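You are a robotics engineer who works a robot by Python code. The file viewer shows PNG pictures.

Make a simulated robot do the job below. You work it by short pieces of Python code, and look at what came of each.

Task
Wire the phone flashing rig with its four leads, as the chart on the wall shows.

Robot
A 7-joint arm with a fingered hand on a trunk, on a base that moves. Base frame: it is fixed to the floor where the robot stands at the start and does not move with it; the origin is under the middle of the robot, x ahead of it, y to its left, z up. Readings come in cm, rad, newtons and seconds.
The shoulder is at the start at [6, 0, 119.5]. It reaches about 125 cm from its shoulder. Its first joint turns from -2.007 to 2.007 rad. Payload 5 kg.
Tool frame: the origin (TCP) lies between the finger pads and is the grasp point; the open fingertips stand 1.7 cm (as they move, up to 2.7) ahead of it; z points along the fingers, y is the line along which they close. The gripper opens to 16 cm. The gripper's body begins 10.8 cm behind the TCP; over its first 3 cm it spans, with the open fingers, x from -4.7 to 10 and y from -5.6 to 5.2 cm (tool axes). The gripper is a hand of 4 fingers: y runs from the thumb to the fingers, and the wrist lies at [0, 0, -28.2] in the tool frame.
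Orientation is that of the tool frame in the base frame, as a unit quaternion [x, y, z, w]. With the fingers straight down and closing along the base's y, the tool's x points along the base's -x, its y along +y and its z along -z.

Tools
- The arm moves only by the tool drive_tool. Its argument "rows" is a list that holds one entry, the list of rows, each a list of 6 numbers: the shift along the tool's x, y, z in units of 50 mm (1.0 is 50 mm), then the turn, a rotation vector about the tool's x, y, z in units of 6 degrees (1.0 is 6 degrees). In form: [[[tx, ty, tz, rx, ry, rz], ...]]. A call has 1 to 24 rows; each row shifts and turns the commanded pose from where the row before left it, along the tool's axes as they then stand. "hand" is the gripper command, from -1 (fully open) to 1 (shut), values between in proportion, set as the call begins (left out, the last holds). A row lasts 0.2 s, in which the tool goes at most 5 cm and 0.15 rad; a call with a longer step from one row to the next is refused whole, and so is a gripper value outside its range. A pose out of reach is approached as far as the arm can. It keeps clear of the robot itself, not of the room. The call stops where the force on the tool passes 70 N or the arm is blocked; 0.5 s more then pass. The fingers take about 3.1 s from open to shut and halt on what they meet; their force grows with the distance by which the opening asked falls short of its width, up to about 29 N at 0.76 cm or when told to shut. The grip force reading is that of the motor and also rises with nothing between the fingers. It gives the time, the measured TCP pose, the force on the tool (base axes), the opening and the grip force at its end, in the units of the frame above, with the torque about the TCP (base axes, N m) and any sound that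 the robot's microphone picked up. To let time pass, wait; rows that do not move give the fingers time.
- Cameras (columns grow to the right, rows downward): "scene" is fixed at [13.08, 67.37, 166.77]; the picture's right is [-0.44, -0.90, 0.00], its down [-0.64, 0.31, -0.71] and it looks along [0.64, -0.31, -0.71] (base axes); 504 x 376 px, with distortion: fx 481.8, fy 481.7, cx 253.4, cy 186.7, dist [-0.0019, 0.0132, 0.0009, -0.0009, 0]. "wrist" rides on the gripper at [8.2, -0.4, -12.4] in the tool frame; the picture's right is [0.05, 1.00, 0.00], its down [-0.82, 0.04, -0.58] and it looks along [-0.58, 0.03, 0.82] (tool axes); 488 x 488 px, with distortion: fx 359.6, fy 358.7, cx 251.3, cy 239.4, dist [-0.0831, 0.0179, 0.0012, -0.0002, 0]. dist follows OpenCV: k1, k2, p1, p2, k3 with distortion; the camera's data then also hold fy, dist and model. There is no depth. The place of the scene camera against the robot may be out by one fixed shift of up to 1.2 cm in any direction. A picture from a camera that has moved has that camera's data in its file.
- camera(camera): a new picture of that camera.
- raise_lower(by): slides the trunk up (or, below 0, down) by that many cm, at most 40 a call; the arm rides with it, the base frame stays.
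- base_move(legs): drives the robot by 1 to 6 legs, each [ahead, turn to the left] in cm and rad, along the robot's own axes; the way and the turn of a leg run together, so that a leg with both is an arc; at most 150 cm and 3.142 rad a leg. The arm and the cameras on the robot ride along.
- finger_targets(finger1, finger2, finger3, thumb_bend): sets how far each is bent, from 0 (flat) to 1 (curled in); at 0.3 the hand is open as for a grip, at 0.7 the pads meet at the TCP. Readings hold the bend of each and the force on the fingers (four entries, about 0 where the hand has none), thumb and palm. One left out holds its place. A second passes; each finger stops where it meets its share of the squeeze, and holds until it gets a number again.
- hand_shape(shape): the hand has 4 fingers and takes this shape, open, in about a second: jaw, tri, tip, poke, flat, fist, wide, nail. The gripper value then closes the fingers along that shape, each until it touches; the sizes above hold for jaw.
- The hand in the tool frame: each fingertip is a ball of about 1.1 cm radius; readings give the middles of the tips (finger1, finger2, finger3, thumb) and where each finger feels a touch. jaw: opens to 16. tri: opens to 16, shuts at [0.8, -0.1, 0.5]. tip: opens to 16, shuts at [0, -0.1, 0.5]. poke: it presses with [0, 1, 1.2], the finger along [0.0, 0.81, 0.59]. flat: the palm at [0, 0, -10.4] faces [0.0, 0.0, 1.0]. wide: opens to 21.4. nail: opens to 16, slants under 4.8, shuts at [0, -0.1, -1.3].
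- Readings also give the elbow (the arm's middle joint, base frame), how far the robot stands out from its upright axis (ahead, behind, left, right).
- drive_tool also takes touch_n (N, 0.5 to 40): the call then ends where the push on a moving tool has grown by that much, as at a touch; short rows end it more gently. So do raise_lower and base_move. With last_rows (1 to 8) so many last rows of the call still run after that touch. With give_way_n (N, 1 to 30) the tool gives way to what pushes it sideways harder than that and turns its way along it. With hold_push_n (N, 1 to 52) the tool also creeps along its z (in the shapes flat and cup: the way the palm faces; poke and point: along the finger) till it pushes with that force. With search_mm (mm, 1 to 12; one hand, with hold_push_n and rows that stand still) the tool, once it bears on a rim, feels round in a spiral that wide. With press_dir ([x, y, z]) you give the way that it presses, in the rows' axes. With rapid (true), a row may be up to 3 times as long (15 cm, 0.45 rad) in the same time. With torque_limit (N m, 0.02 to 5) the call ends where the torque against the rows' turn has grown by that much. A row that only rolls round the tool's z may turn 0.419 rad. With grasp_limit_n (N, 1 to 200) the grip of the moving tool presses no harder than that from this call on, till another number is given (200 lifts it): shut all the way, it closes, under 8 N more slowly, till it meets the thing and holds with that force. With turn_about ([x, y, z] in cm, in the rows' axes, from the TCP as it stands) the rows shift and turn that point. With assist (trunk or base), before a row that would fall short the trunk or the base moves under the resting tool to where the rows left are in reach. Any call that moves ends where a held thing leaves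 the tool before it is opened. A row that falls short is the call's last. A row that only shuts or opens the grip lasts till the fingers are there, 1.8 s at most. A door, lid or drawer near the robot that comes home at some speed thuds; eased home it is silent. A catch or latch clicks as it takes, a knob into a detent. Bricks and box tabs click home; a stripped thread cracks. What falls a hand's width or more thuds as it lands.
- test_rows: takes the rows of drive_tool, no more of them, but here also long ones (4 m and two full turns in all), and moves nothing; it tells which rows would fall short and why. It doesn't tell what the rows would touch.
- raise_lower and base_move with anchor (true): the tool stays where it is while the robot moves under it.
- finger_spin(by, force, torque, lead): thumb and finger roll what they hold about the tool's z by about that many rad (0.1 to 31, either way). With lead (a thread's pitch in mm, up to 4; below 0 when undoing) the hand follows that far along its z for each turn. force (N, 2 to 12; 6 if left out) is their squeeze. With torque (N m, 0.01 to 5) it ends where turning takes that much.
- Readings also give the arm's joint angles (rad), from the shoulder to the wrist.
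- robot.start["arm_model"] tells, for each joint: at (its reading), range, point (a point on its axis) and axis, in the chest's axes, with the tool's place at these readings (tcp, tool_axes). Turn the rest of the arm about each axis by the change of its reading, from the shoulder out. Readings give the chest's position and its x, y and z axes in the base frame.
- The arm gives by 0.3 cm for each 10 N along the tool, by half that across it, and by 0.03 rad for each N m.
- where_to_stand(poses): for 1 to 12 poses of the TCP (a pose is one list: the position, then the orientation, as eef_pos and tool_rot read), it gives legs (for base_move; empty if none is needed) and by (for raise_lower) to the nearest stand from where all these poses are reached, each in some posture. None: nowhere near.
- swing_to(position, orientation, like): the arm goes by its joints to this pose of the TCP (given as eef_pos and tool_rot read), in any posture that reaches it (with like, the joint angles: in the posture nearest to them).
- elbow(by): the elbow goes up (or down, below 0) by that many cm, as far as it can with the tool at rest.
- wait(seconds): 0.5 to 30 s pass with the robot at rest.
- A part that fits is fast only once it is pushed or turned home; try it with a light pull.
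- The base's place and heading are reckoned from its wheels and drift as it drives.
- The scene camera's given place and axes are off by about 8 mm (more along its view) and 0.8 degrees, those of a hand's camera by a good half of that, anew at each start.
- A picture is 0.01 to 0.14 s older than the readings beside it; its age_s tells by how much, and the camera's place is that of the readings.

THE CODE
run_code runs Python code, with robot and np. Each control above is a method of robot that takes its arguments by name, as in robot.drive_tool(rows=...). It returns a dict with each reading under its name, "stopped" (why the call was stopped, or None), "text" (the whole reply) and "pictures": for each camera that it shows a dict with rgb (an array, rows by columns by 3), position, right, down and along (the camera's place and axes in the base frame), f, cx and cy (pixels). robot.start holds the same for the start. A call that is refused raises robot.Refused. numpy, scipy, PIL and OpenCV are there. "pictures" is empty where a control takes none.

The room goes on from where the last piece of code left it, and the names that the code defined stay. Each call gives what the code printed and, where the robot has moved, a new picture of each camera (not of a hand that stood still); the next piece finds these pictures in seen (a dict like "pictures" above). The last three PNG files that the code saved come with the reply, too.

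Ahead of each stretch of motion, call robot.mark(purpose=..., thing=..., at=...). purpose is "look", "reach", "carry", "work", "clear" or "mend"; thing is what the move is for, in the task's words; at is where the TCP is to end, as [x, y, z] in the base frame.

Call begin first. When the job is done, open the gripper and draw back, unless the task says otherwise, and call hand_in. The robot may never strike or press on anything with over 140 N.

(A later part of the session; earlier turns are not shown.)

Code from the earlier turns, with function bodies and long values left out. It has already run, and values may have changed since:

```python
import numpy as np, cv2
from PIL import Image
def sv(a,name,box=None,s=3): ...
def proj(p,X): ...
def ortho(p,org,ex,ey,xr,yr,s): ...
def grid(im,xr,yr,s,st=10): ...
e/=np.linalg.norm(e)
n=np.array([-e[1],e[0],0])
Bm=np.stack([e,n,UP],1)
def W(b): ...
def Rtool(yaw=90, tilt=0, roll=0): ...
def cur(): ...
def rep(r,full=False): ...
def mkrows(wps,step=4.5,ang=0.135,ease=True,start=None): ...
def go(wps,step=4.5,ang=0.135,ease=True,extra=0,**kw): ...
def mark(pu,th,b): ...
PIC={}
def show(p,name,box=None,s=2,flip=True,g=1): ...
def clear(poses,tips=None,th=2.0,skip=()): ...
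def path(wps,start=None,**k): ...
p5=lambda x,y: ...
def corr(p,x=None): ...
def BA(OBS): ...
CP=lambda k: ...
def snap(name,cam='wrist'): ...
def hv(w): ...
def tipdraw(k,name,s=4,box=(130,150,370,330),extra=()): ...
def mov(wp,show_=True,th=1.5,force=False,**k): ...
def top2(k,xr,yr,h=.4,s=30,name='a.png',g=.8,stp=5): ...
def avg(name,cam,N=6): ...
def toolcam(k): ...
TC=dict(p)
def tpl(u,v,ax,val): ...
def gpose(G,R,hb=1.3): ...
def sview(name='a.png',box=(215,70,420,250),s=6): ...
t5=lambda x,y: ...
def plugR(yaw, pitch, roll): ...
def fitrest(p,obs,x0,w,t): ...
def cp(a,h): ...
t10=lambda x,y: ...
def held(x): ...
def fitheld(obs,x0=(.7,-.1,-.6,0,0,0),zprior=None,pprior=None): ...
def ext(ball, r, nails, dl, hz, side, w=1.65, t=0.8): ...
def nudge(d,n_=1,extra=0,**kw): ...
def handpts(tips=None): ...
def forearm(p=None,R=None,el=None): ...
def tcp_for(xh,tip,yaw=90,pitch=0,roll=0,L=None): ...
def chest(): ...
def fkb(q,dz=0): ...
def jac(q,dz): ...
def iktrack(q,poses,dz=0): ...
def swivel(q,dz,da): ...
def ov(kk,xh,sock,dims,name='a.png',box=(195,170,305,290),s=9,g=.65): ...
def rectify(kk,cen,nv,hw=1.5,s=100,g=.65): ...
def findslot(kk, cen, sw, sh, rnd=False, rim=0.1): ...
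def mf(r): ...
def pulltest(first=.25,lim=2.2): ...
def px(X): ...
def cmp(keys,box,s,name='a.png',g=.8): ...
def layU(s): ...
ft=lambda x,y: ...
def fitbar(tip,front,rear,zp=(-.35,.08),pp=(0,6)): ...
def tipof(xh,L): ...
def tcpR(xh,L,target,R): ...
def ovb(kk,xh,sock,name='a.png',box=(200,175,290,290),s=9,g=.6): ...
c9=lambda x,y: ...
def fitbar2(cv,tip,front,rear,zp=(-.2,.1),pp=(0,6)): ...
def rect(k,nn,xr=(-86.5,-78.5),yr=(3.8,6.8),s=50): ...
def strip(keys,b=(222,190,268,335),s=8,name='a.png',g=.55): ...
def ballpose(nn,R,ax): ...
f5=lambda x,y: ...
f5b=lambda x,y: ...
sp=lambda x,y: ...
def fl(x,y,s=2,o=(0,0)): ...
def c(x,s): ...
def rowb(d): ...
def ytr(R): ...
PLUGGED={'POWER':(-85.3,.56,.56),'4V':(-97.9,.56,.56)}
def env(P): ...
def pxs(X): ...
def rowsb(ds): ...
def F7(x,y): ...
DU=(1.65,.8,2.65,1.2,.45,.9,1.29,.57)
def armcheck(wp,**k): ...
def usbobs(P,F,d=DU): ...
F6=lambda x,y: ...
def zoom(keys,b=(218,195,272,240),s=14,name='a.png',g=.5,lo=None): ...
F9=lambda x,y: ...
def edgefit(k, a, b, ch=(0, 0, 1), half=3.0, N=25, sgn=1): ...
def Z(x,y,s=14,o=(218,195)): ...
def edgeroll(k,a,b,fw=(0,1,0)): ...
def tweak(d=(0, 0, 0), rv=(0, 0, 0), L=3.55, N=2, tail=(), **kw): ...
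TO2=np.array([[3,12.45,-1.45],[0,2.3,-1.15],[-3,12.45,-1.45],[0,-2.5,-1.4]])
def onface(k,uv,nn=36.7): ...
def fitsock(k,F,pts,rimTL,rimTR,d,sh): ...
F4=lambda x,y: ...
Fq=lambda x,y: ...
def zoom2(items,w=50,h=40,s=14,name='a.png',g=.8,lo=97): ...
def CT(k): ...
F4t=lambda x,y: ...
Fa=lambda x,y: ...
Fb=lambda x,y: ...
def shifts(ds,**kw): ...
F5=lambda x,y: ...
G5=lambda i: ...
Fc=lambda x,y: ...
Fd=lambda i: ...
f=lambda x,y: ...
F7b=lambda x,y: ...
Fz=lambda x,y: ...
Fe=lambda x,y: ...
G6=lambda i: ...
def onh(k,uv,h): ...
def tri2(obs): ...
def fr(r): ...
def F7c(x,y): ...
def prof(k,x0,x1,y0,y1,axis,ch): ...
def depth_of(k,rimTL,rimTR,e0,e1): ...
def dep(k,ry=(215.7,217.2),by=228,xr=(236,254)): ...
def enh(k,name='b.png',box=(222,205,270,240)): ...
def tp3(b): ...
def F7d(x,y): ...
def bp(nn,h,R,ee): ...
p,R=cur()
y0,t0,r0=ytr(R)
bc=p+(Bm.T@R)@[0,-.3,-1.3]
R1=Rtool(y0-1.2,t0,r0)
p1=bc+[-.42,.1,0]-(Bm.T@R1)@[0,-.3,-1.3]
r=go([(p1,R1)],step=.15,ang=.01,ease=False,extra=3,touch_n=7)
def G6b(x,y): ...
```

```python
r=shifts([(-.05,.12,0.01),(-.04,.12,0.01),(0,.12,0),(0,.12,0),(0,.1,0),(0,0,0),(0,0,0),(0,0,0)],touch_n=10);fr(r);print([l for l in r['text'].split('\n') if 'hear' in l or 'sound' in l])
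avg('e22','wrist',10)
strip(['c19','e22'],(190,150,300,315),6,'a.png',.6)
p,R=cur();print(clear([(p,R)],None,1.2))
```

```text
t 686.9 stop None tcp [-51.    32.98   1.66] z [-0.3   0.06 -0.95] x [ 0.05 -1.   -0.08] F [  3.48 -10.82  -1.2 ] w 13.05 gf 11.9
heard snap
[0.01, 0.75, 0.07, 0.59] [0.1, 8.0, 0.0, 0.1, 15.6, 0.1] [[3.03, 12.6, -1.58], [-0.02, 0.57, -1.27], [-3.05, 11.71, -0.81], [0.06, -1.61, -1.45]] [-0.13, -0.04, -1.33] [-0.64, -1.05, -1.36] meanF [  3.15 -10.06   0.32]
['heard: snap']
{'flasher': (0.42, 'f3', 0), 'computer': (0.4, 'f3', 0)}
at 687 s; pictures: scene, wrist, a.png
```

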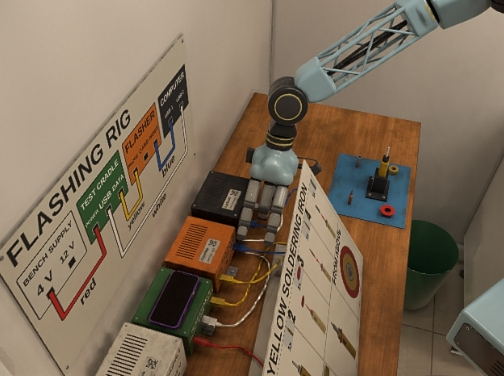

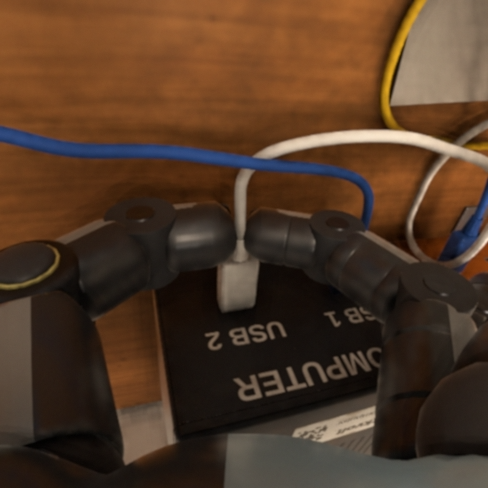

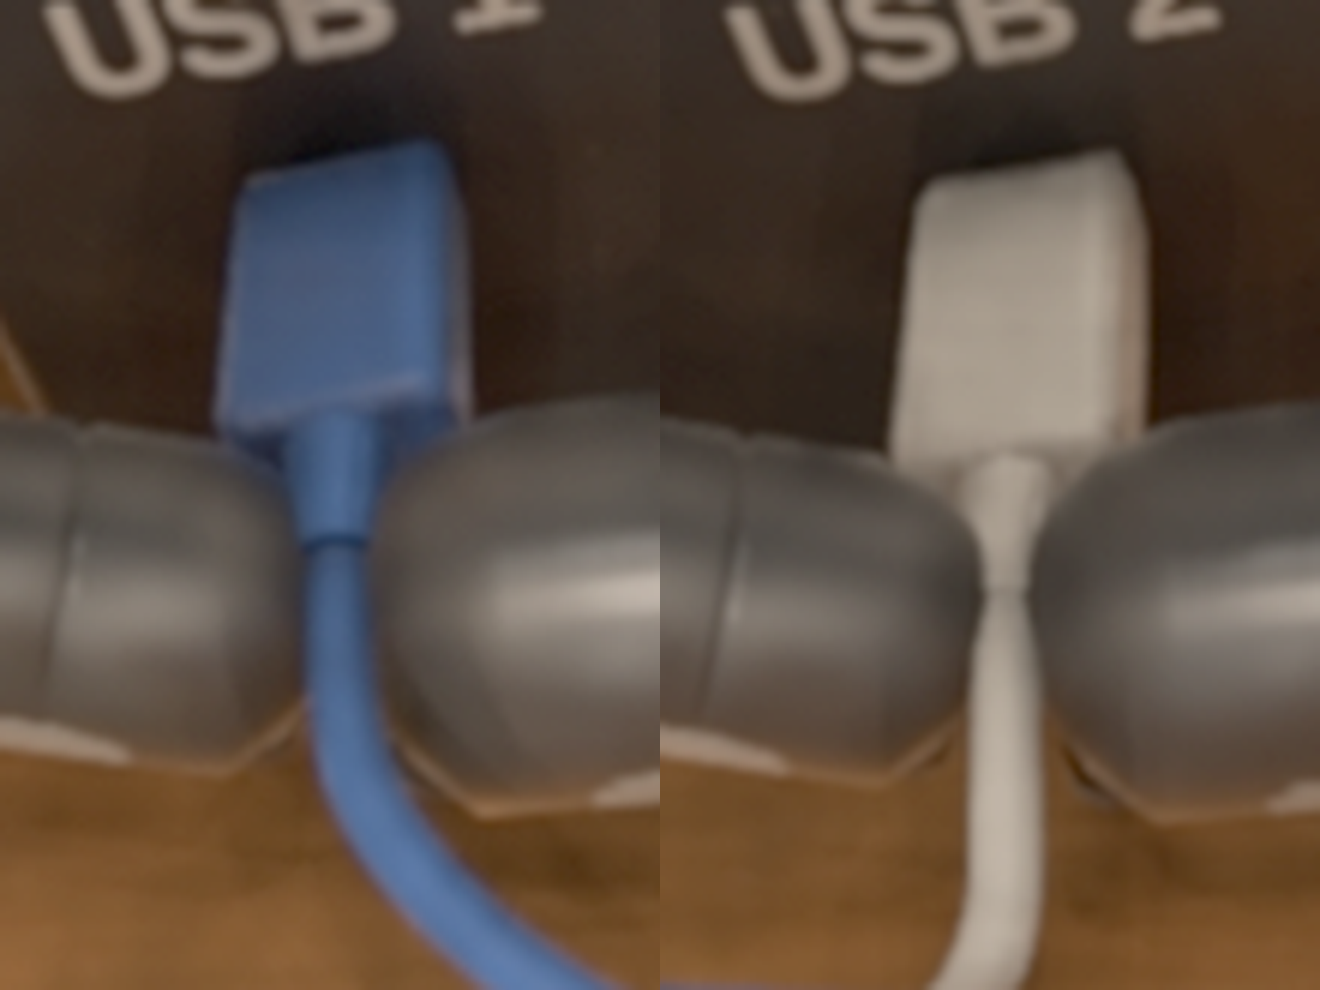

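```python
r=shifts([(.17,0,0),(0.03,-.13,0),(0,-.12,0),(0,0,0),(0,0,0),(0,0,0),(0,0,0)]);print(mf(r))
for i in range(3):
    F_=mf(r)
    if F_[1]>1.5: break
    r=shifts([(float(np.clip(F_[0]*.04,-.08,.08)),-.1,float(np.clip(F_[2]*.03,-.06,.06))),(0,0,0),(0,0,0),(0,0,0),(0,0,0)]);print(mf(r))
fr(r)
avg('e23','wrist',10)
strip(['e22','e23'],(190,150,300,315),6,'a.png',.6)
```

```text
t 688.4 stop None tcp [-50.95  32.97   1.62] z [-0.3   0.06 -0.95] x [ 0.05 -1.   -0.08] F [ 2.12 -5.53 -0.2 ] w 13.04 gf 10.5
[ 1.3  -5.12  0.09]
t 689.5 stop None tcp [-51.    32.91   1.82] z [-0.3   0.06 -0.95] x [ 0.05 -1.   -0.08] F [-0.46 -2.88  0.1 ] w 12.97 gf 9.7
[ 0.02 -2.99  0.24]
t 690.6 stop None tcp [-50.96  32.92   1.84] z [-0.3   0.06 -0.95] x [ 0.05 -1.   -0.08] F [-0.25 -2.82  0.9 ] w 12.96 gf 9.7
[ 0.04 -2.75  0.21]
t 691.7 stop None tcp [-50.76  32.76   1.86] z [-0.3   0.06 -0.95] x [ 0.05 -1.   -0.08] F [-1.15  3.16 -0.1 ] w 12.96 gf 8.4
[-0.18  2.95 -0.03]
[0.02, 0.75, 0.08, 0.59] [0.0, 7.5, 0.0, 0.0, 8.8, 0.1] [[2.96, 12.42, -1.49], [-0.02, 0.57, -1.27], [-2.97, 11.72, -0.83], [0.06, -1.61, -1.45]] [-0.05, -0.04, -1.38] [-0.4, -0.71, -1.38] meanF [-0.18  2.95 -0.03]
at 692 s; pictures: scene, wrist, a.png
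```

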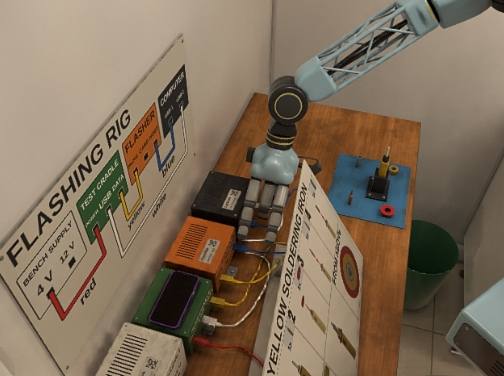

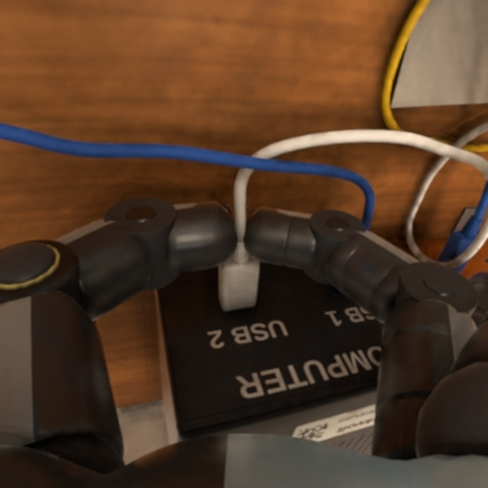

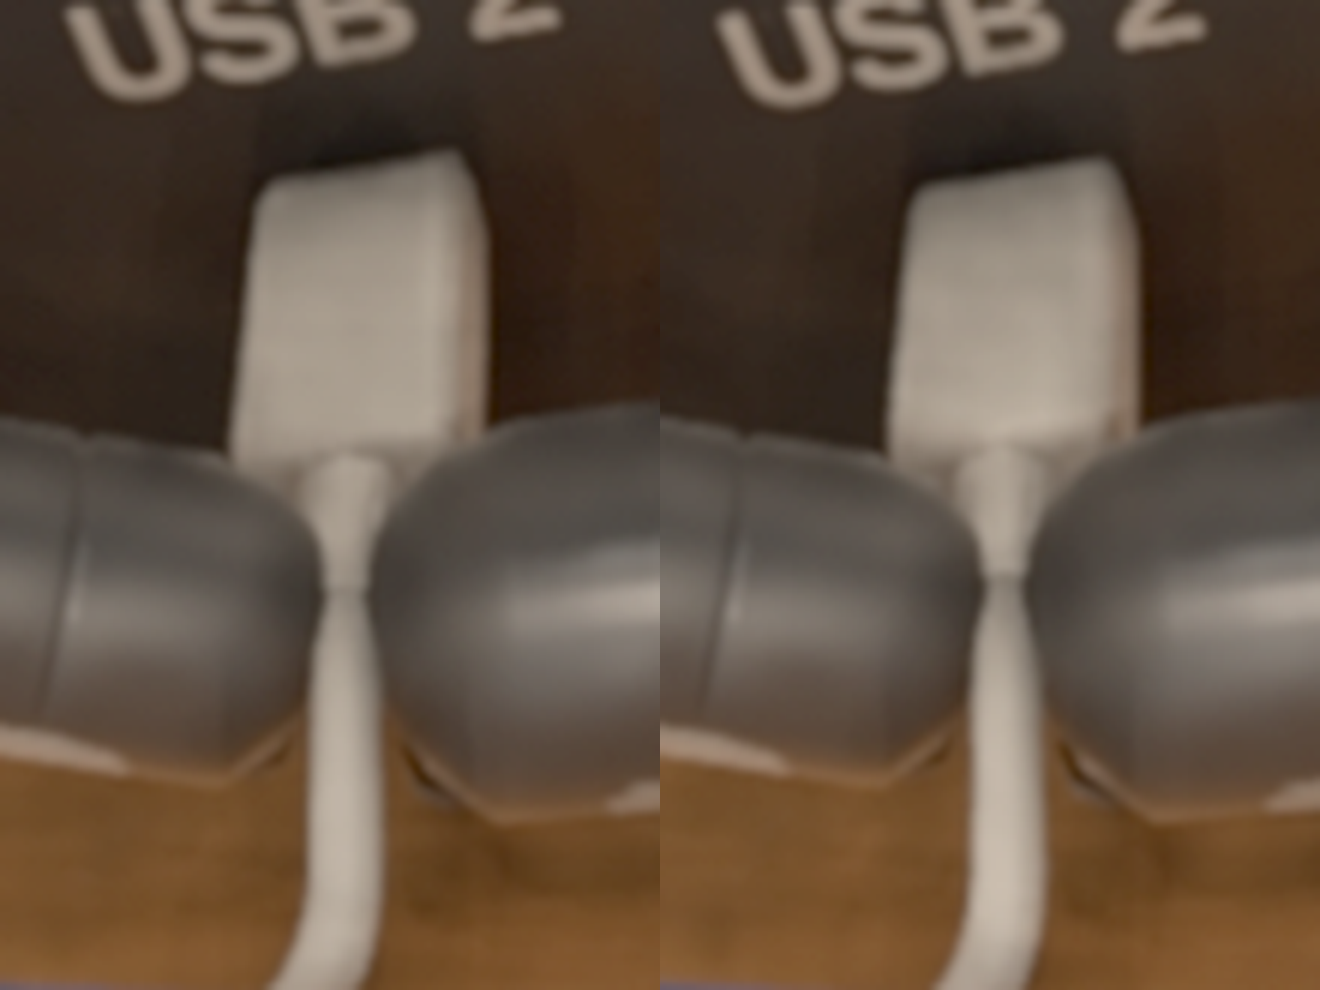

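```python
sk=[k for k in PIC if PIC[k]['rgb'].shape[0]==376];print(sk)
avg('se23','scene',8)
sel=sk[-12:]
ims=[np.array(Image.fromarray(PIC[k]['rgb']).crop((170,290,290,376)).resize((480,344),Image.LANCZOS)) for k in [sk[int(i)] for i in np.linspace(len(sk)*.45,len(sk)-1,7)]+['se23']]
print([sk[int(i)] for i in np.linspace(len(sk)*.45,len(sk)-1,7)])
Image.fromarray(np.vstack([np.hstack(ims[:4]),np.hstack(ims[4:])])).save('a.png')
```

```text
['s1', 's0', 's2', 's3', 's', 's4', 's5', 'sb1', 'sb2', 's6', 'sh1', 'sh2', 'sh3', 'sh4', 'sh5', 'sh6', 'sh7', 'sh8', 'sh9', 'sh10', 'sh11', 'sh12', 'sh13', 'sh14', 'sh15', 'sh16', 'sh17', 'sh18', 'sh19', 'sh20', 'sh21', 'sh22', 'sh23', 's_b0', 's_b7', 's_b8', 's_b10', 's_b25', 's_c5', 's_c20', 's_now', 'se1', 'se5', 'se6', 'se13']
['sh11', 'sh15', 'sh19', 'sh23', 's_b10', 's_now', 'se13']
at 692 s; pictures: a.png
```

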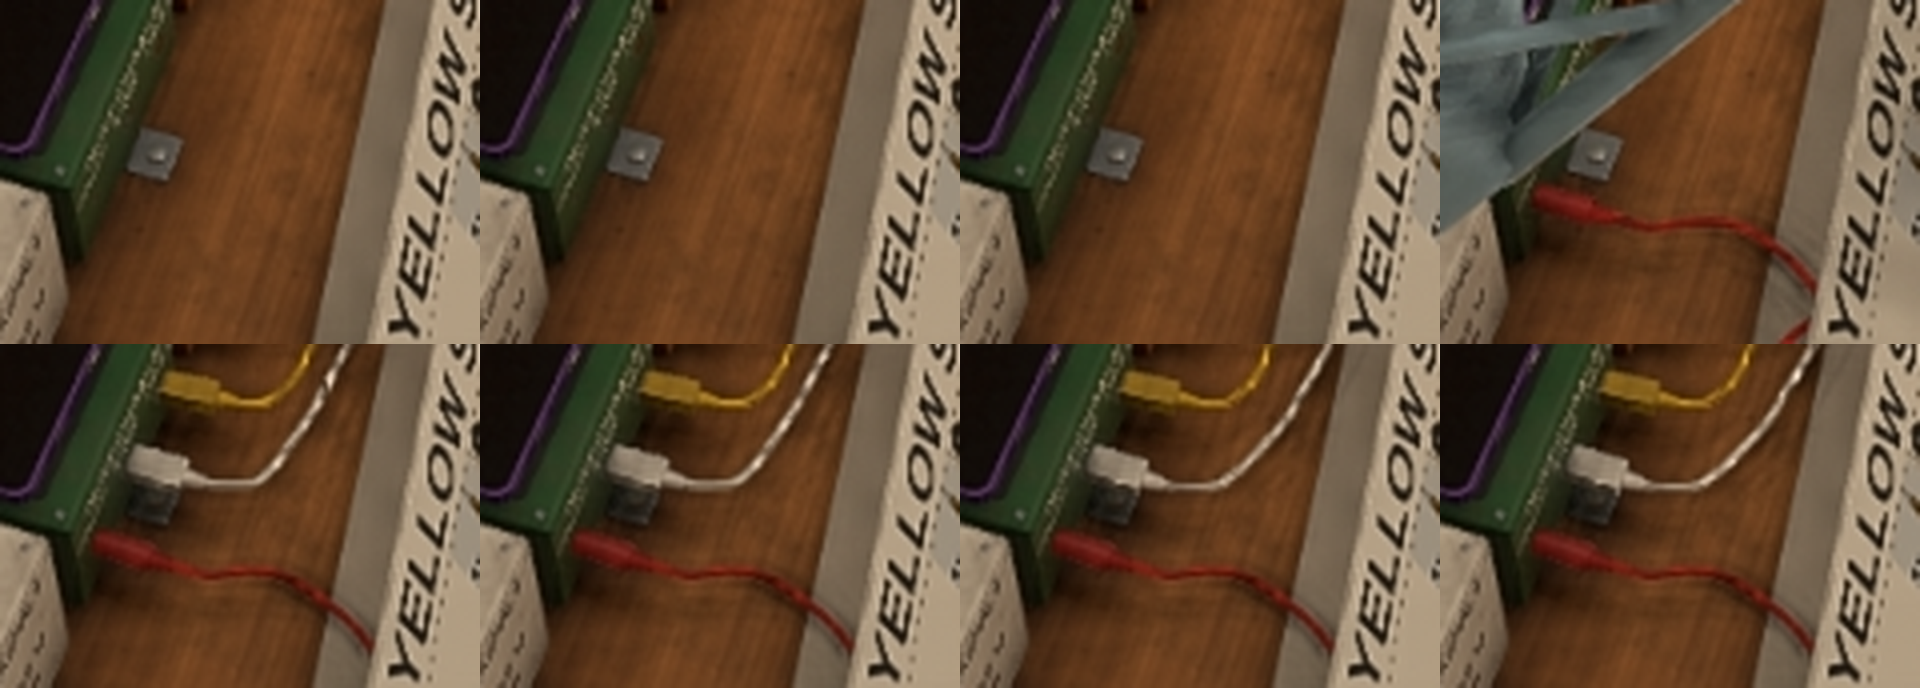

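```python
PLUGGED['USB2']=(-50.3,.83,.4)
p,R=cur();zb=(Bm.T@R)[:,2]
def seen_at(pp,RR,X):
    Xt=(Bm.T@RR).T@(np.array(X,float)-pp);return np.round(487-proj(TC,Xt)[0])
for pe,Re in(((-52,37,32),Rtool(94,-6,22)),((-50,37,30),Rtool(94,-8,26)),((-50,37,34),Rtool(94,-5,20))):
    print(pe,[ (k,seen_at(np.array(pe),Re,(v[0],35.5,3))) for k,v in PLUGGED.items()])
pe,Re=np.array((-51,37,31.)),Rtool(94,-7,25)
p0=p+[0,.1,0]
wp=[(p0-4.5*zb,R),((-47.8,33,14),Rtool(94,2,19)),((-48.8,35.5,23),Rtool(94,-3,22)),(pe,Re)]
PL=PLUGGED.pop('USB2');print(clear(path(wp,start=(p0,R)),TO2,4));PLUGGED['USB2']=PL
print(clear(path(wp,start=(p0,R))[4:],TO2,1.5))
print(armcheck(wp));print(robot.test_rows(rows=[mkrows(wp,step=10,ang=.4,ease=False)])['text'])
```

```text
(-52, 37, 32) [('POWER', array([ 97., 377.])), ('4V', array([ 38., 370.])), ('USB', array([120., 379.])), ('DATA', array([145., 381.])), ('PHONE', array([181., 385.])), ('HOST', array([243., 390.])), ('USB1', array([302., 394.])), ('USB2', array([354., 397.]))]
(-50, 37, 30) [('POWER', array([101., 366.])), ('4V', array([ 47., 361.])), ('USB', array([122., 368.])), ('DATA', array([145., 370.])), ('PHONE', array([180., 373.])), ('HOST', array([239., 378.])), ('USB1', array([297., 382.])), ('USB2', array([350., 385.]))]
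(-50, 37, 34) [('POWER', array([ 84., 381.])), ('4V', array([ 25., 375.])), ('USB', array([106., 384.])), ('DATA', array([130., 387.])), ('PHONE', array([165., 390.])), ('HOST', array([224., 395.])), ('USB1', array([279., 400.])), ('USB2', array([328., 403.]))]
{'strut': (3.49, 'f1', 0), 'flasher': (0.77, 'f3', 0), 'computer': (0.75, 'f3', 0), 'table': (1.2, 'th', 0), 'pHOST': (2.67, 'f3', 0), 'pUSB1': (0.8, 'f2', 0)}
{}
([9.8, 11.1, 14.1, 17.4, 20.5, 23.5, 26.7, 29.5, 30.8], array([ 0.48,  1.06,  1.29,  1.49, -0.57,  1.45, -1.53]), array([-33.4,  -4.1,  63.6]))
every row is in reach
fingertips at the last pose, as now bent (base frame): [[72.2, 38.7, 117.8], [82.2, 34.5, 112.3], [76.0, 43.2, 116.2], [83.9, 33.1, 111.5]]
at 692 s; pictures: scene, wrist
```

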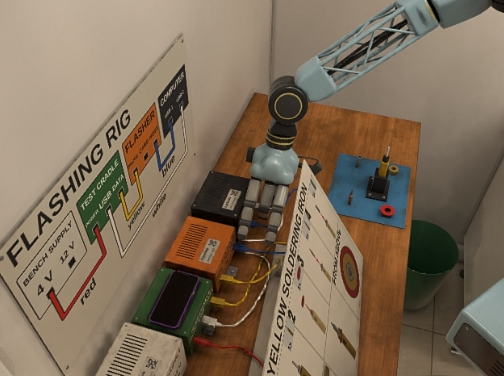

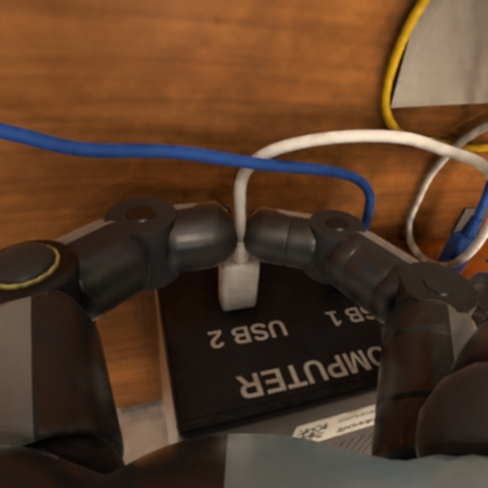

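```python
mark('clear','white lead plug in COMPUTER USB 2',pe)
r=shifts([(0,.1,0),(0,0,0),(0,0,0)],hand=hv(2.5),grasp_limit_n=200);fr(r)
if max(r['finger forces'])<1 and r['grip_width']>2:
    p,R=cur();zb=(Bm.T@R)[:,2]
    r=go([(p-4.5*zb,R)],step=1.5,touch_n=3);fr(r)
    if not r['stopped']:
        r=go([((-47.8,33,14),Rtool(94,2,19)),((-48.8,35.5,23),Rtool(94,-3,22)),(pe,Re)],step=3.2,hand=-1);fr(r)
avg('fin_w','wrist',12);avg('fin_s','scene',12)
show(PIC['fin_w'],'a.png',(0,280,420,488),4,True,.7)
sv(PIC['fin_s']['rgb'],'b.png',(150,130,430,376),5)
```

```text
t 692.7 stop None tcp [-50.75  32.77   1.84] z [-0.3   0.06 -0.95] x [ 0.05 -1.   -0.08] F [-0.51 -0.33  0.5 ] w 2.7 gf 0.1
[0.02, 0.69, 0.02, 0.54] [0.0, 0.1, 0.0, 0.1, 0.1, 0.1] [[2.96, 12.42, -1.49], [-0.01, 2.46, -1.22], [-3.02, 12.53, -1.5], [0.05, -2.54, -1.32]] None None meanF [ 0.2  -0.09 -0.18]
t 694.9 stop None tcp [-49.36  32.37   6.26] z [-0.3   0.06 -0.95] x [ 0.05 -1.   -0.08] F [0.5  0.19 0.2 ] w 2.7 gf 0.0
[0.02, 0.69, 0.02, 0.54] [0.1, 0.0, 0.0, 0.0, 0.0, 0.1] [[2.96, 12.42, -1.49], [-0.08, 2.28, -1.24], [-3.02, 12.53, -1.5], [0.13, -2.5, -1.43]] None None meanF None
t 697.4 stop None tcp [-51.13  37.1   30.74] z [-0.41 -0.15 -0.9 ] x [ 0.12 -0.99  0.11] F [ 0.14 -0.01  0.4 ] w 15.96 gf 0.1
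[0.02, 0.3, 0.02, 0.3] [0.1, 0.0, 0.0, 0.0, 0.1, 0.1] [[2.96, 12.42, -1.49], [0.02, 9.03, 0.66], [-3.02, 12.53, -1.5], [-0.01, -9.15, 0.34]] None None meanF None
at 697 s; pictures: scene, wrist, a.png, b.png
```

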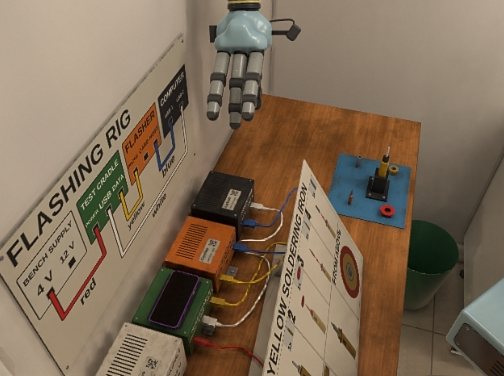

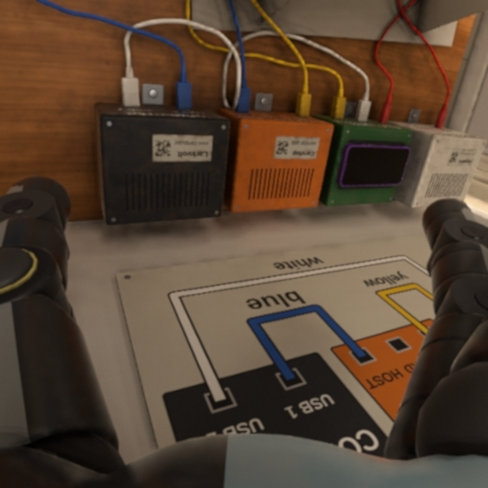

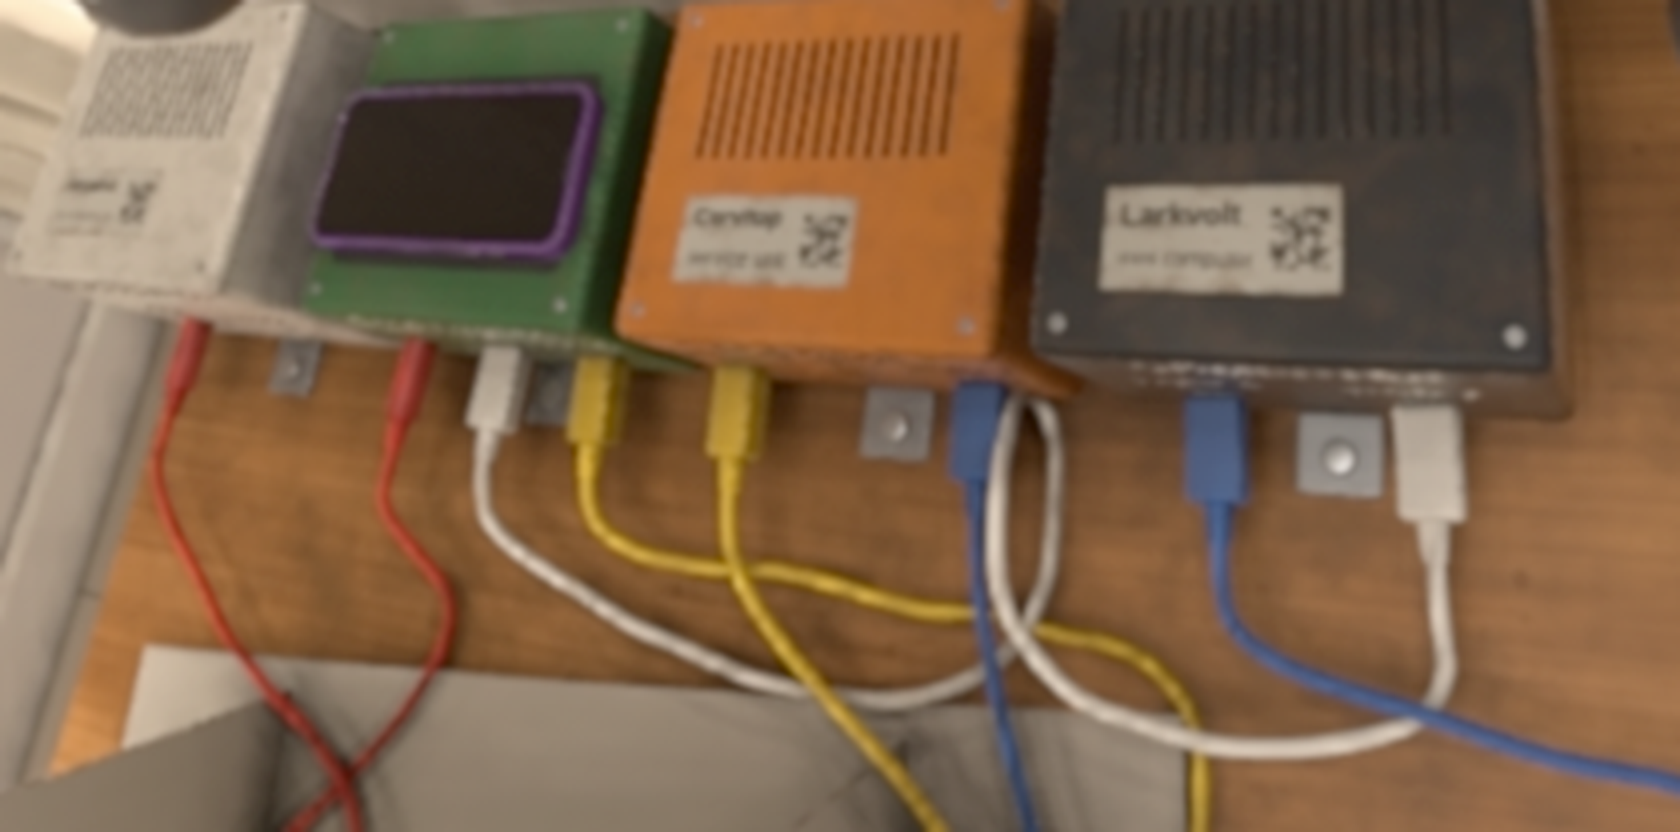

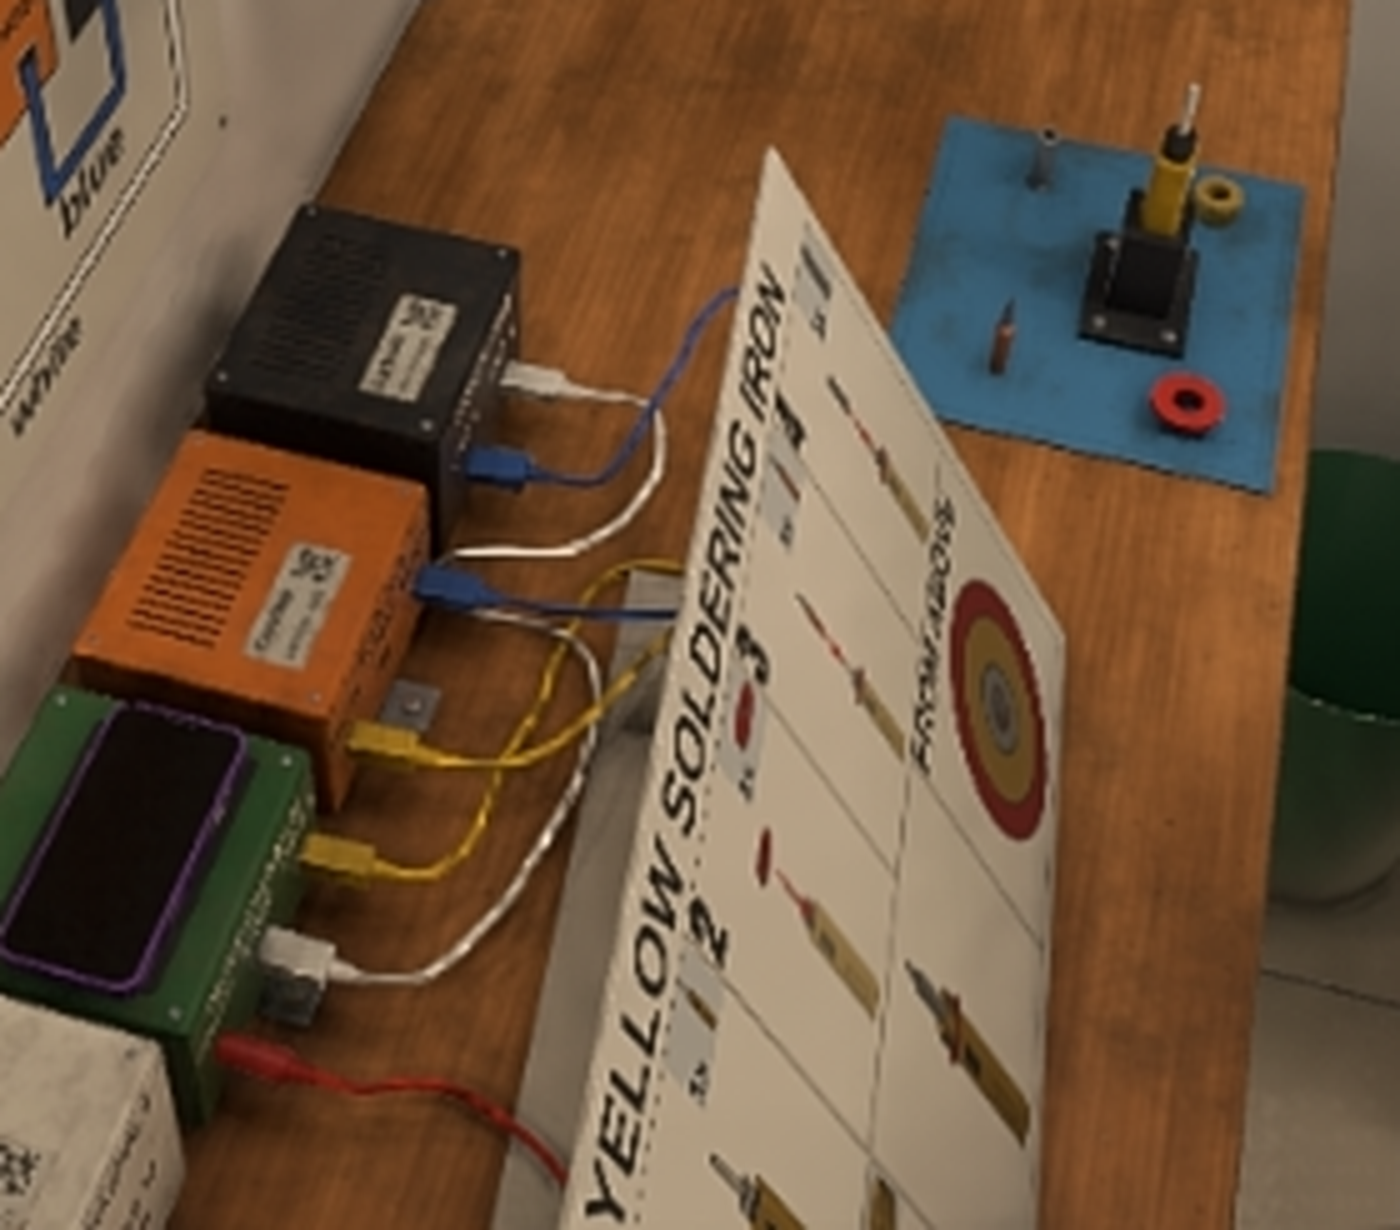

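```python
avg('fin_w','wrist',24)
k='fin_w';p=CP(k)
im=ortho(p,W((0,0,3.45)),e,n,(-101,-47),(32,39),34);im=(255*(im/255.)**.65).astype(np.uint8)
Image.fromarray(grid(im,(-101,-47),(32,39),34,1)).save('a.png')
a=PIC[k]['rgb'][::-1,::-1];a=(255*(a/255.)**.65).astype(np.uint8)
def cr(x0,y0): return np.array(Image.fromarray(np.ascontiguousarray(a)).crop((x0,y0,x0+36,y0+48)).resize((432,576),Image.LANCZOS))
cs=[(30,348),(85,353),(107,354),(132,356),(167,358),(226,363),(286,368),(339,371)]
Image.fromarray(np.vstack([np.hstack([cr(*c_) for c_ in cs[:4]]),np.hstack([cr(*c_) for c_ in cs[4:]])])).save('b.png')
s0=robot.start['pictures']['scene']['rgb']
Image.fromarray(np.hstack([s0,PIC['fin_s']['rgb']])).resize((2016,752),Image.LANCZOS).save('c.png')
```

```text
at 697 s; pictures: a.png, b.png
```

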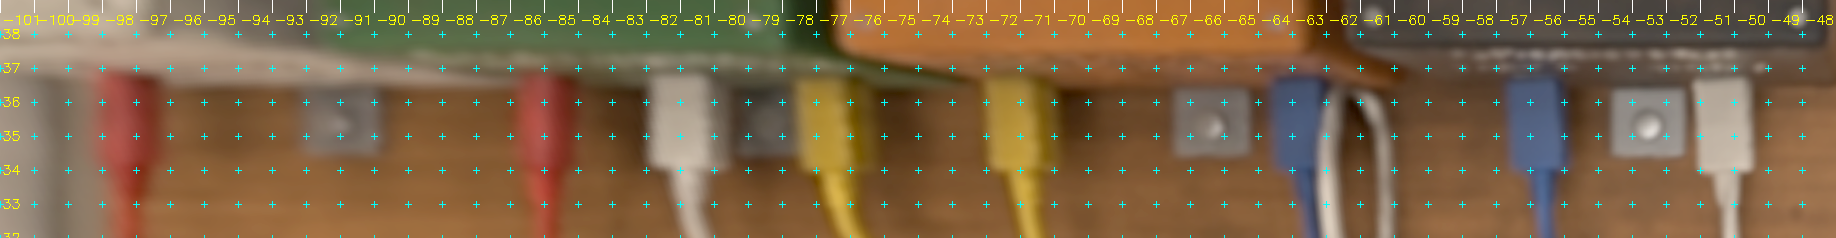

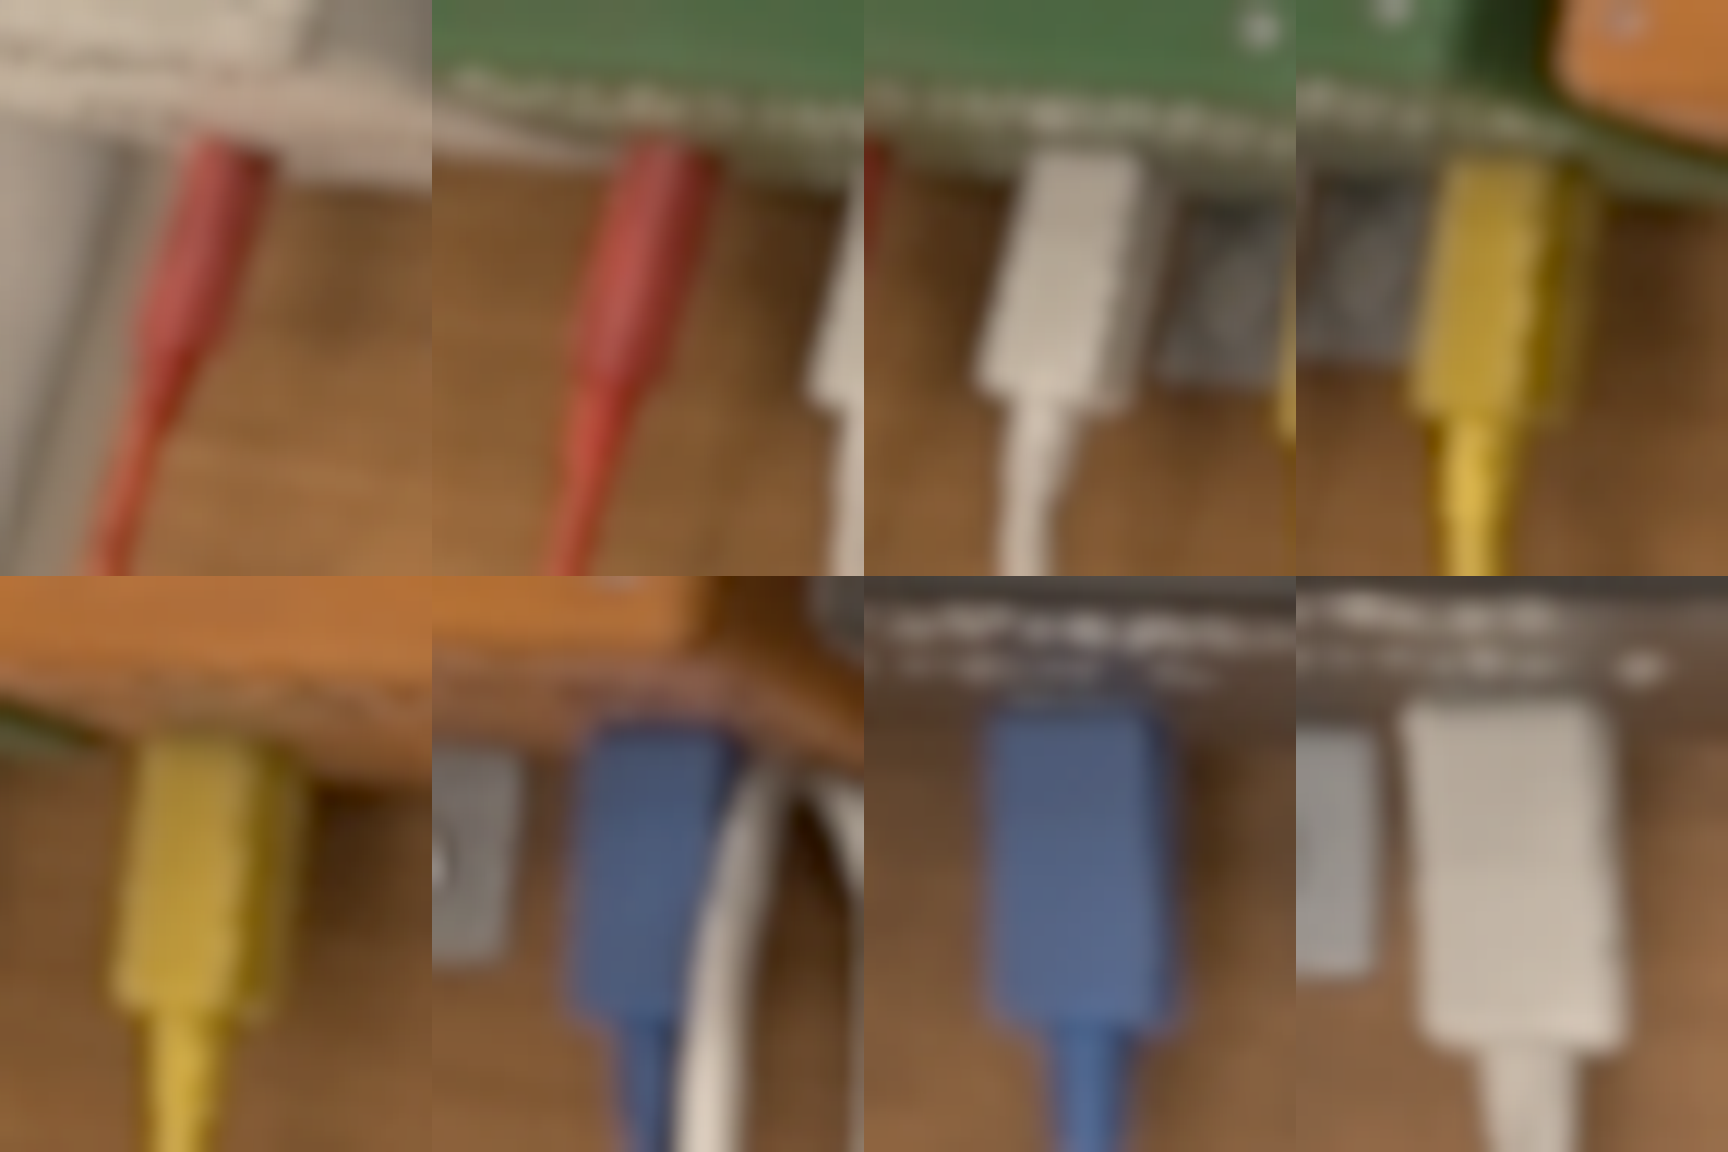

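```python
s0=np.array(robot.start['pictures']['scene']['rgb']).astype(np.uint8)
Image.fromarray(np.hstack([s0,PIC['fin_s']['rgb']])).resize((1814,677),Image.LANCZOS).save('cmp.png')
```

```text
at 697 s; pictures: cmp.png
```

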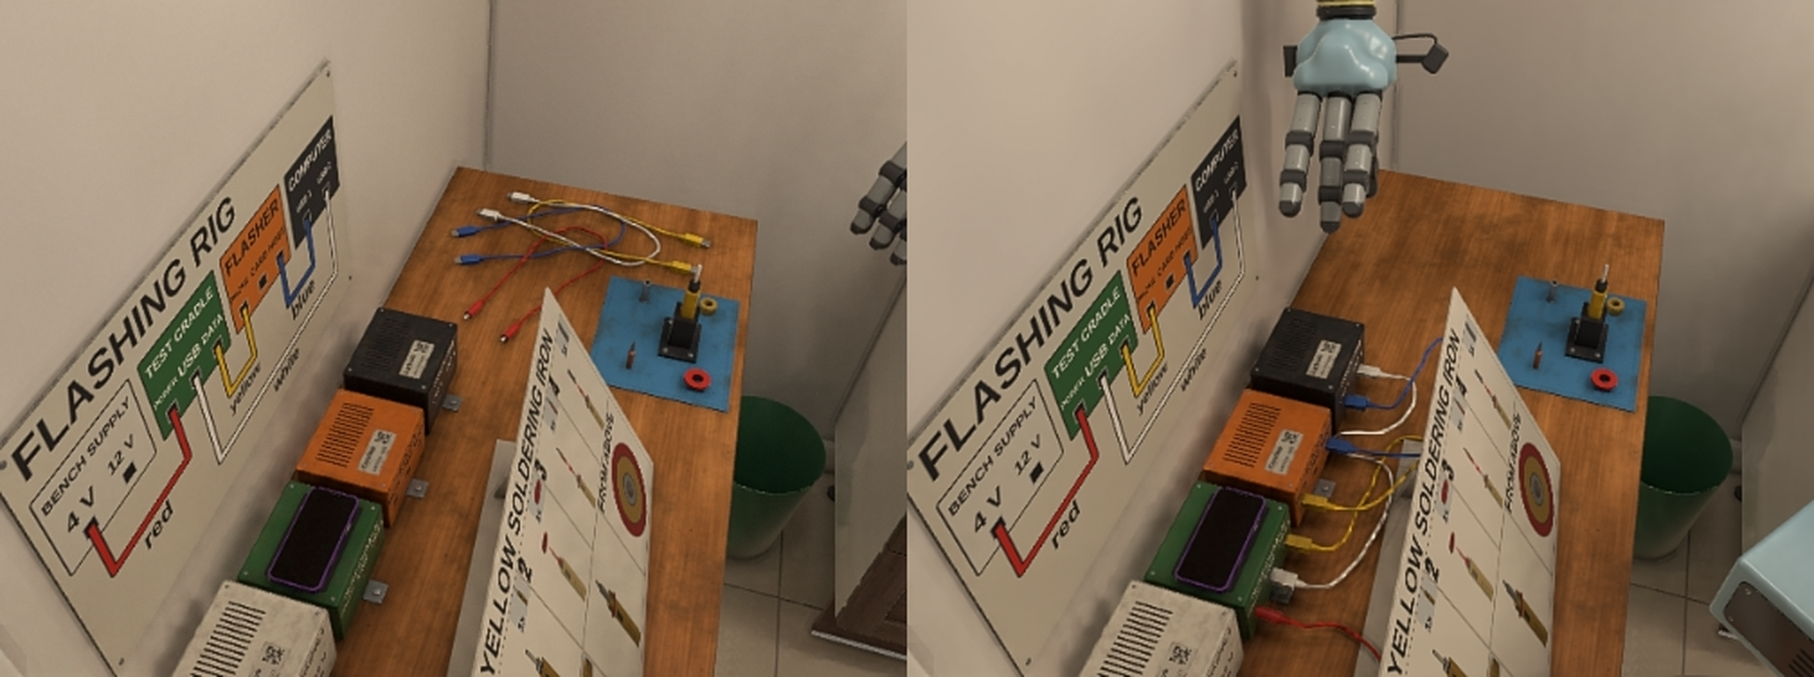

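Request:
hand_in()

```text
Handed in.
```

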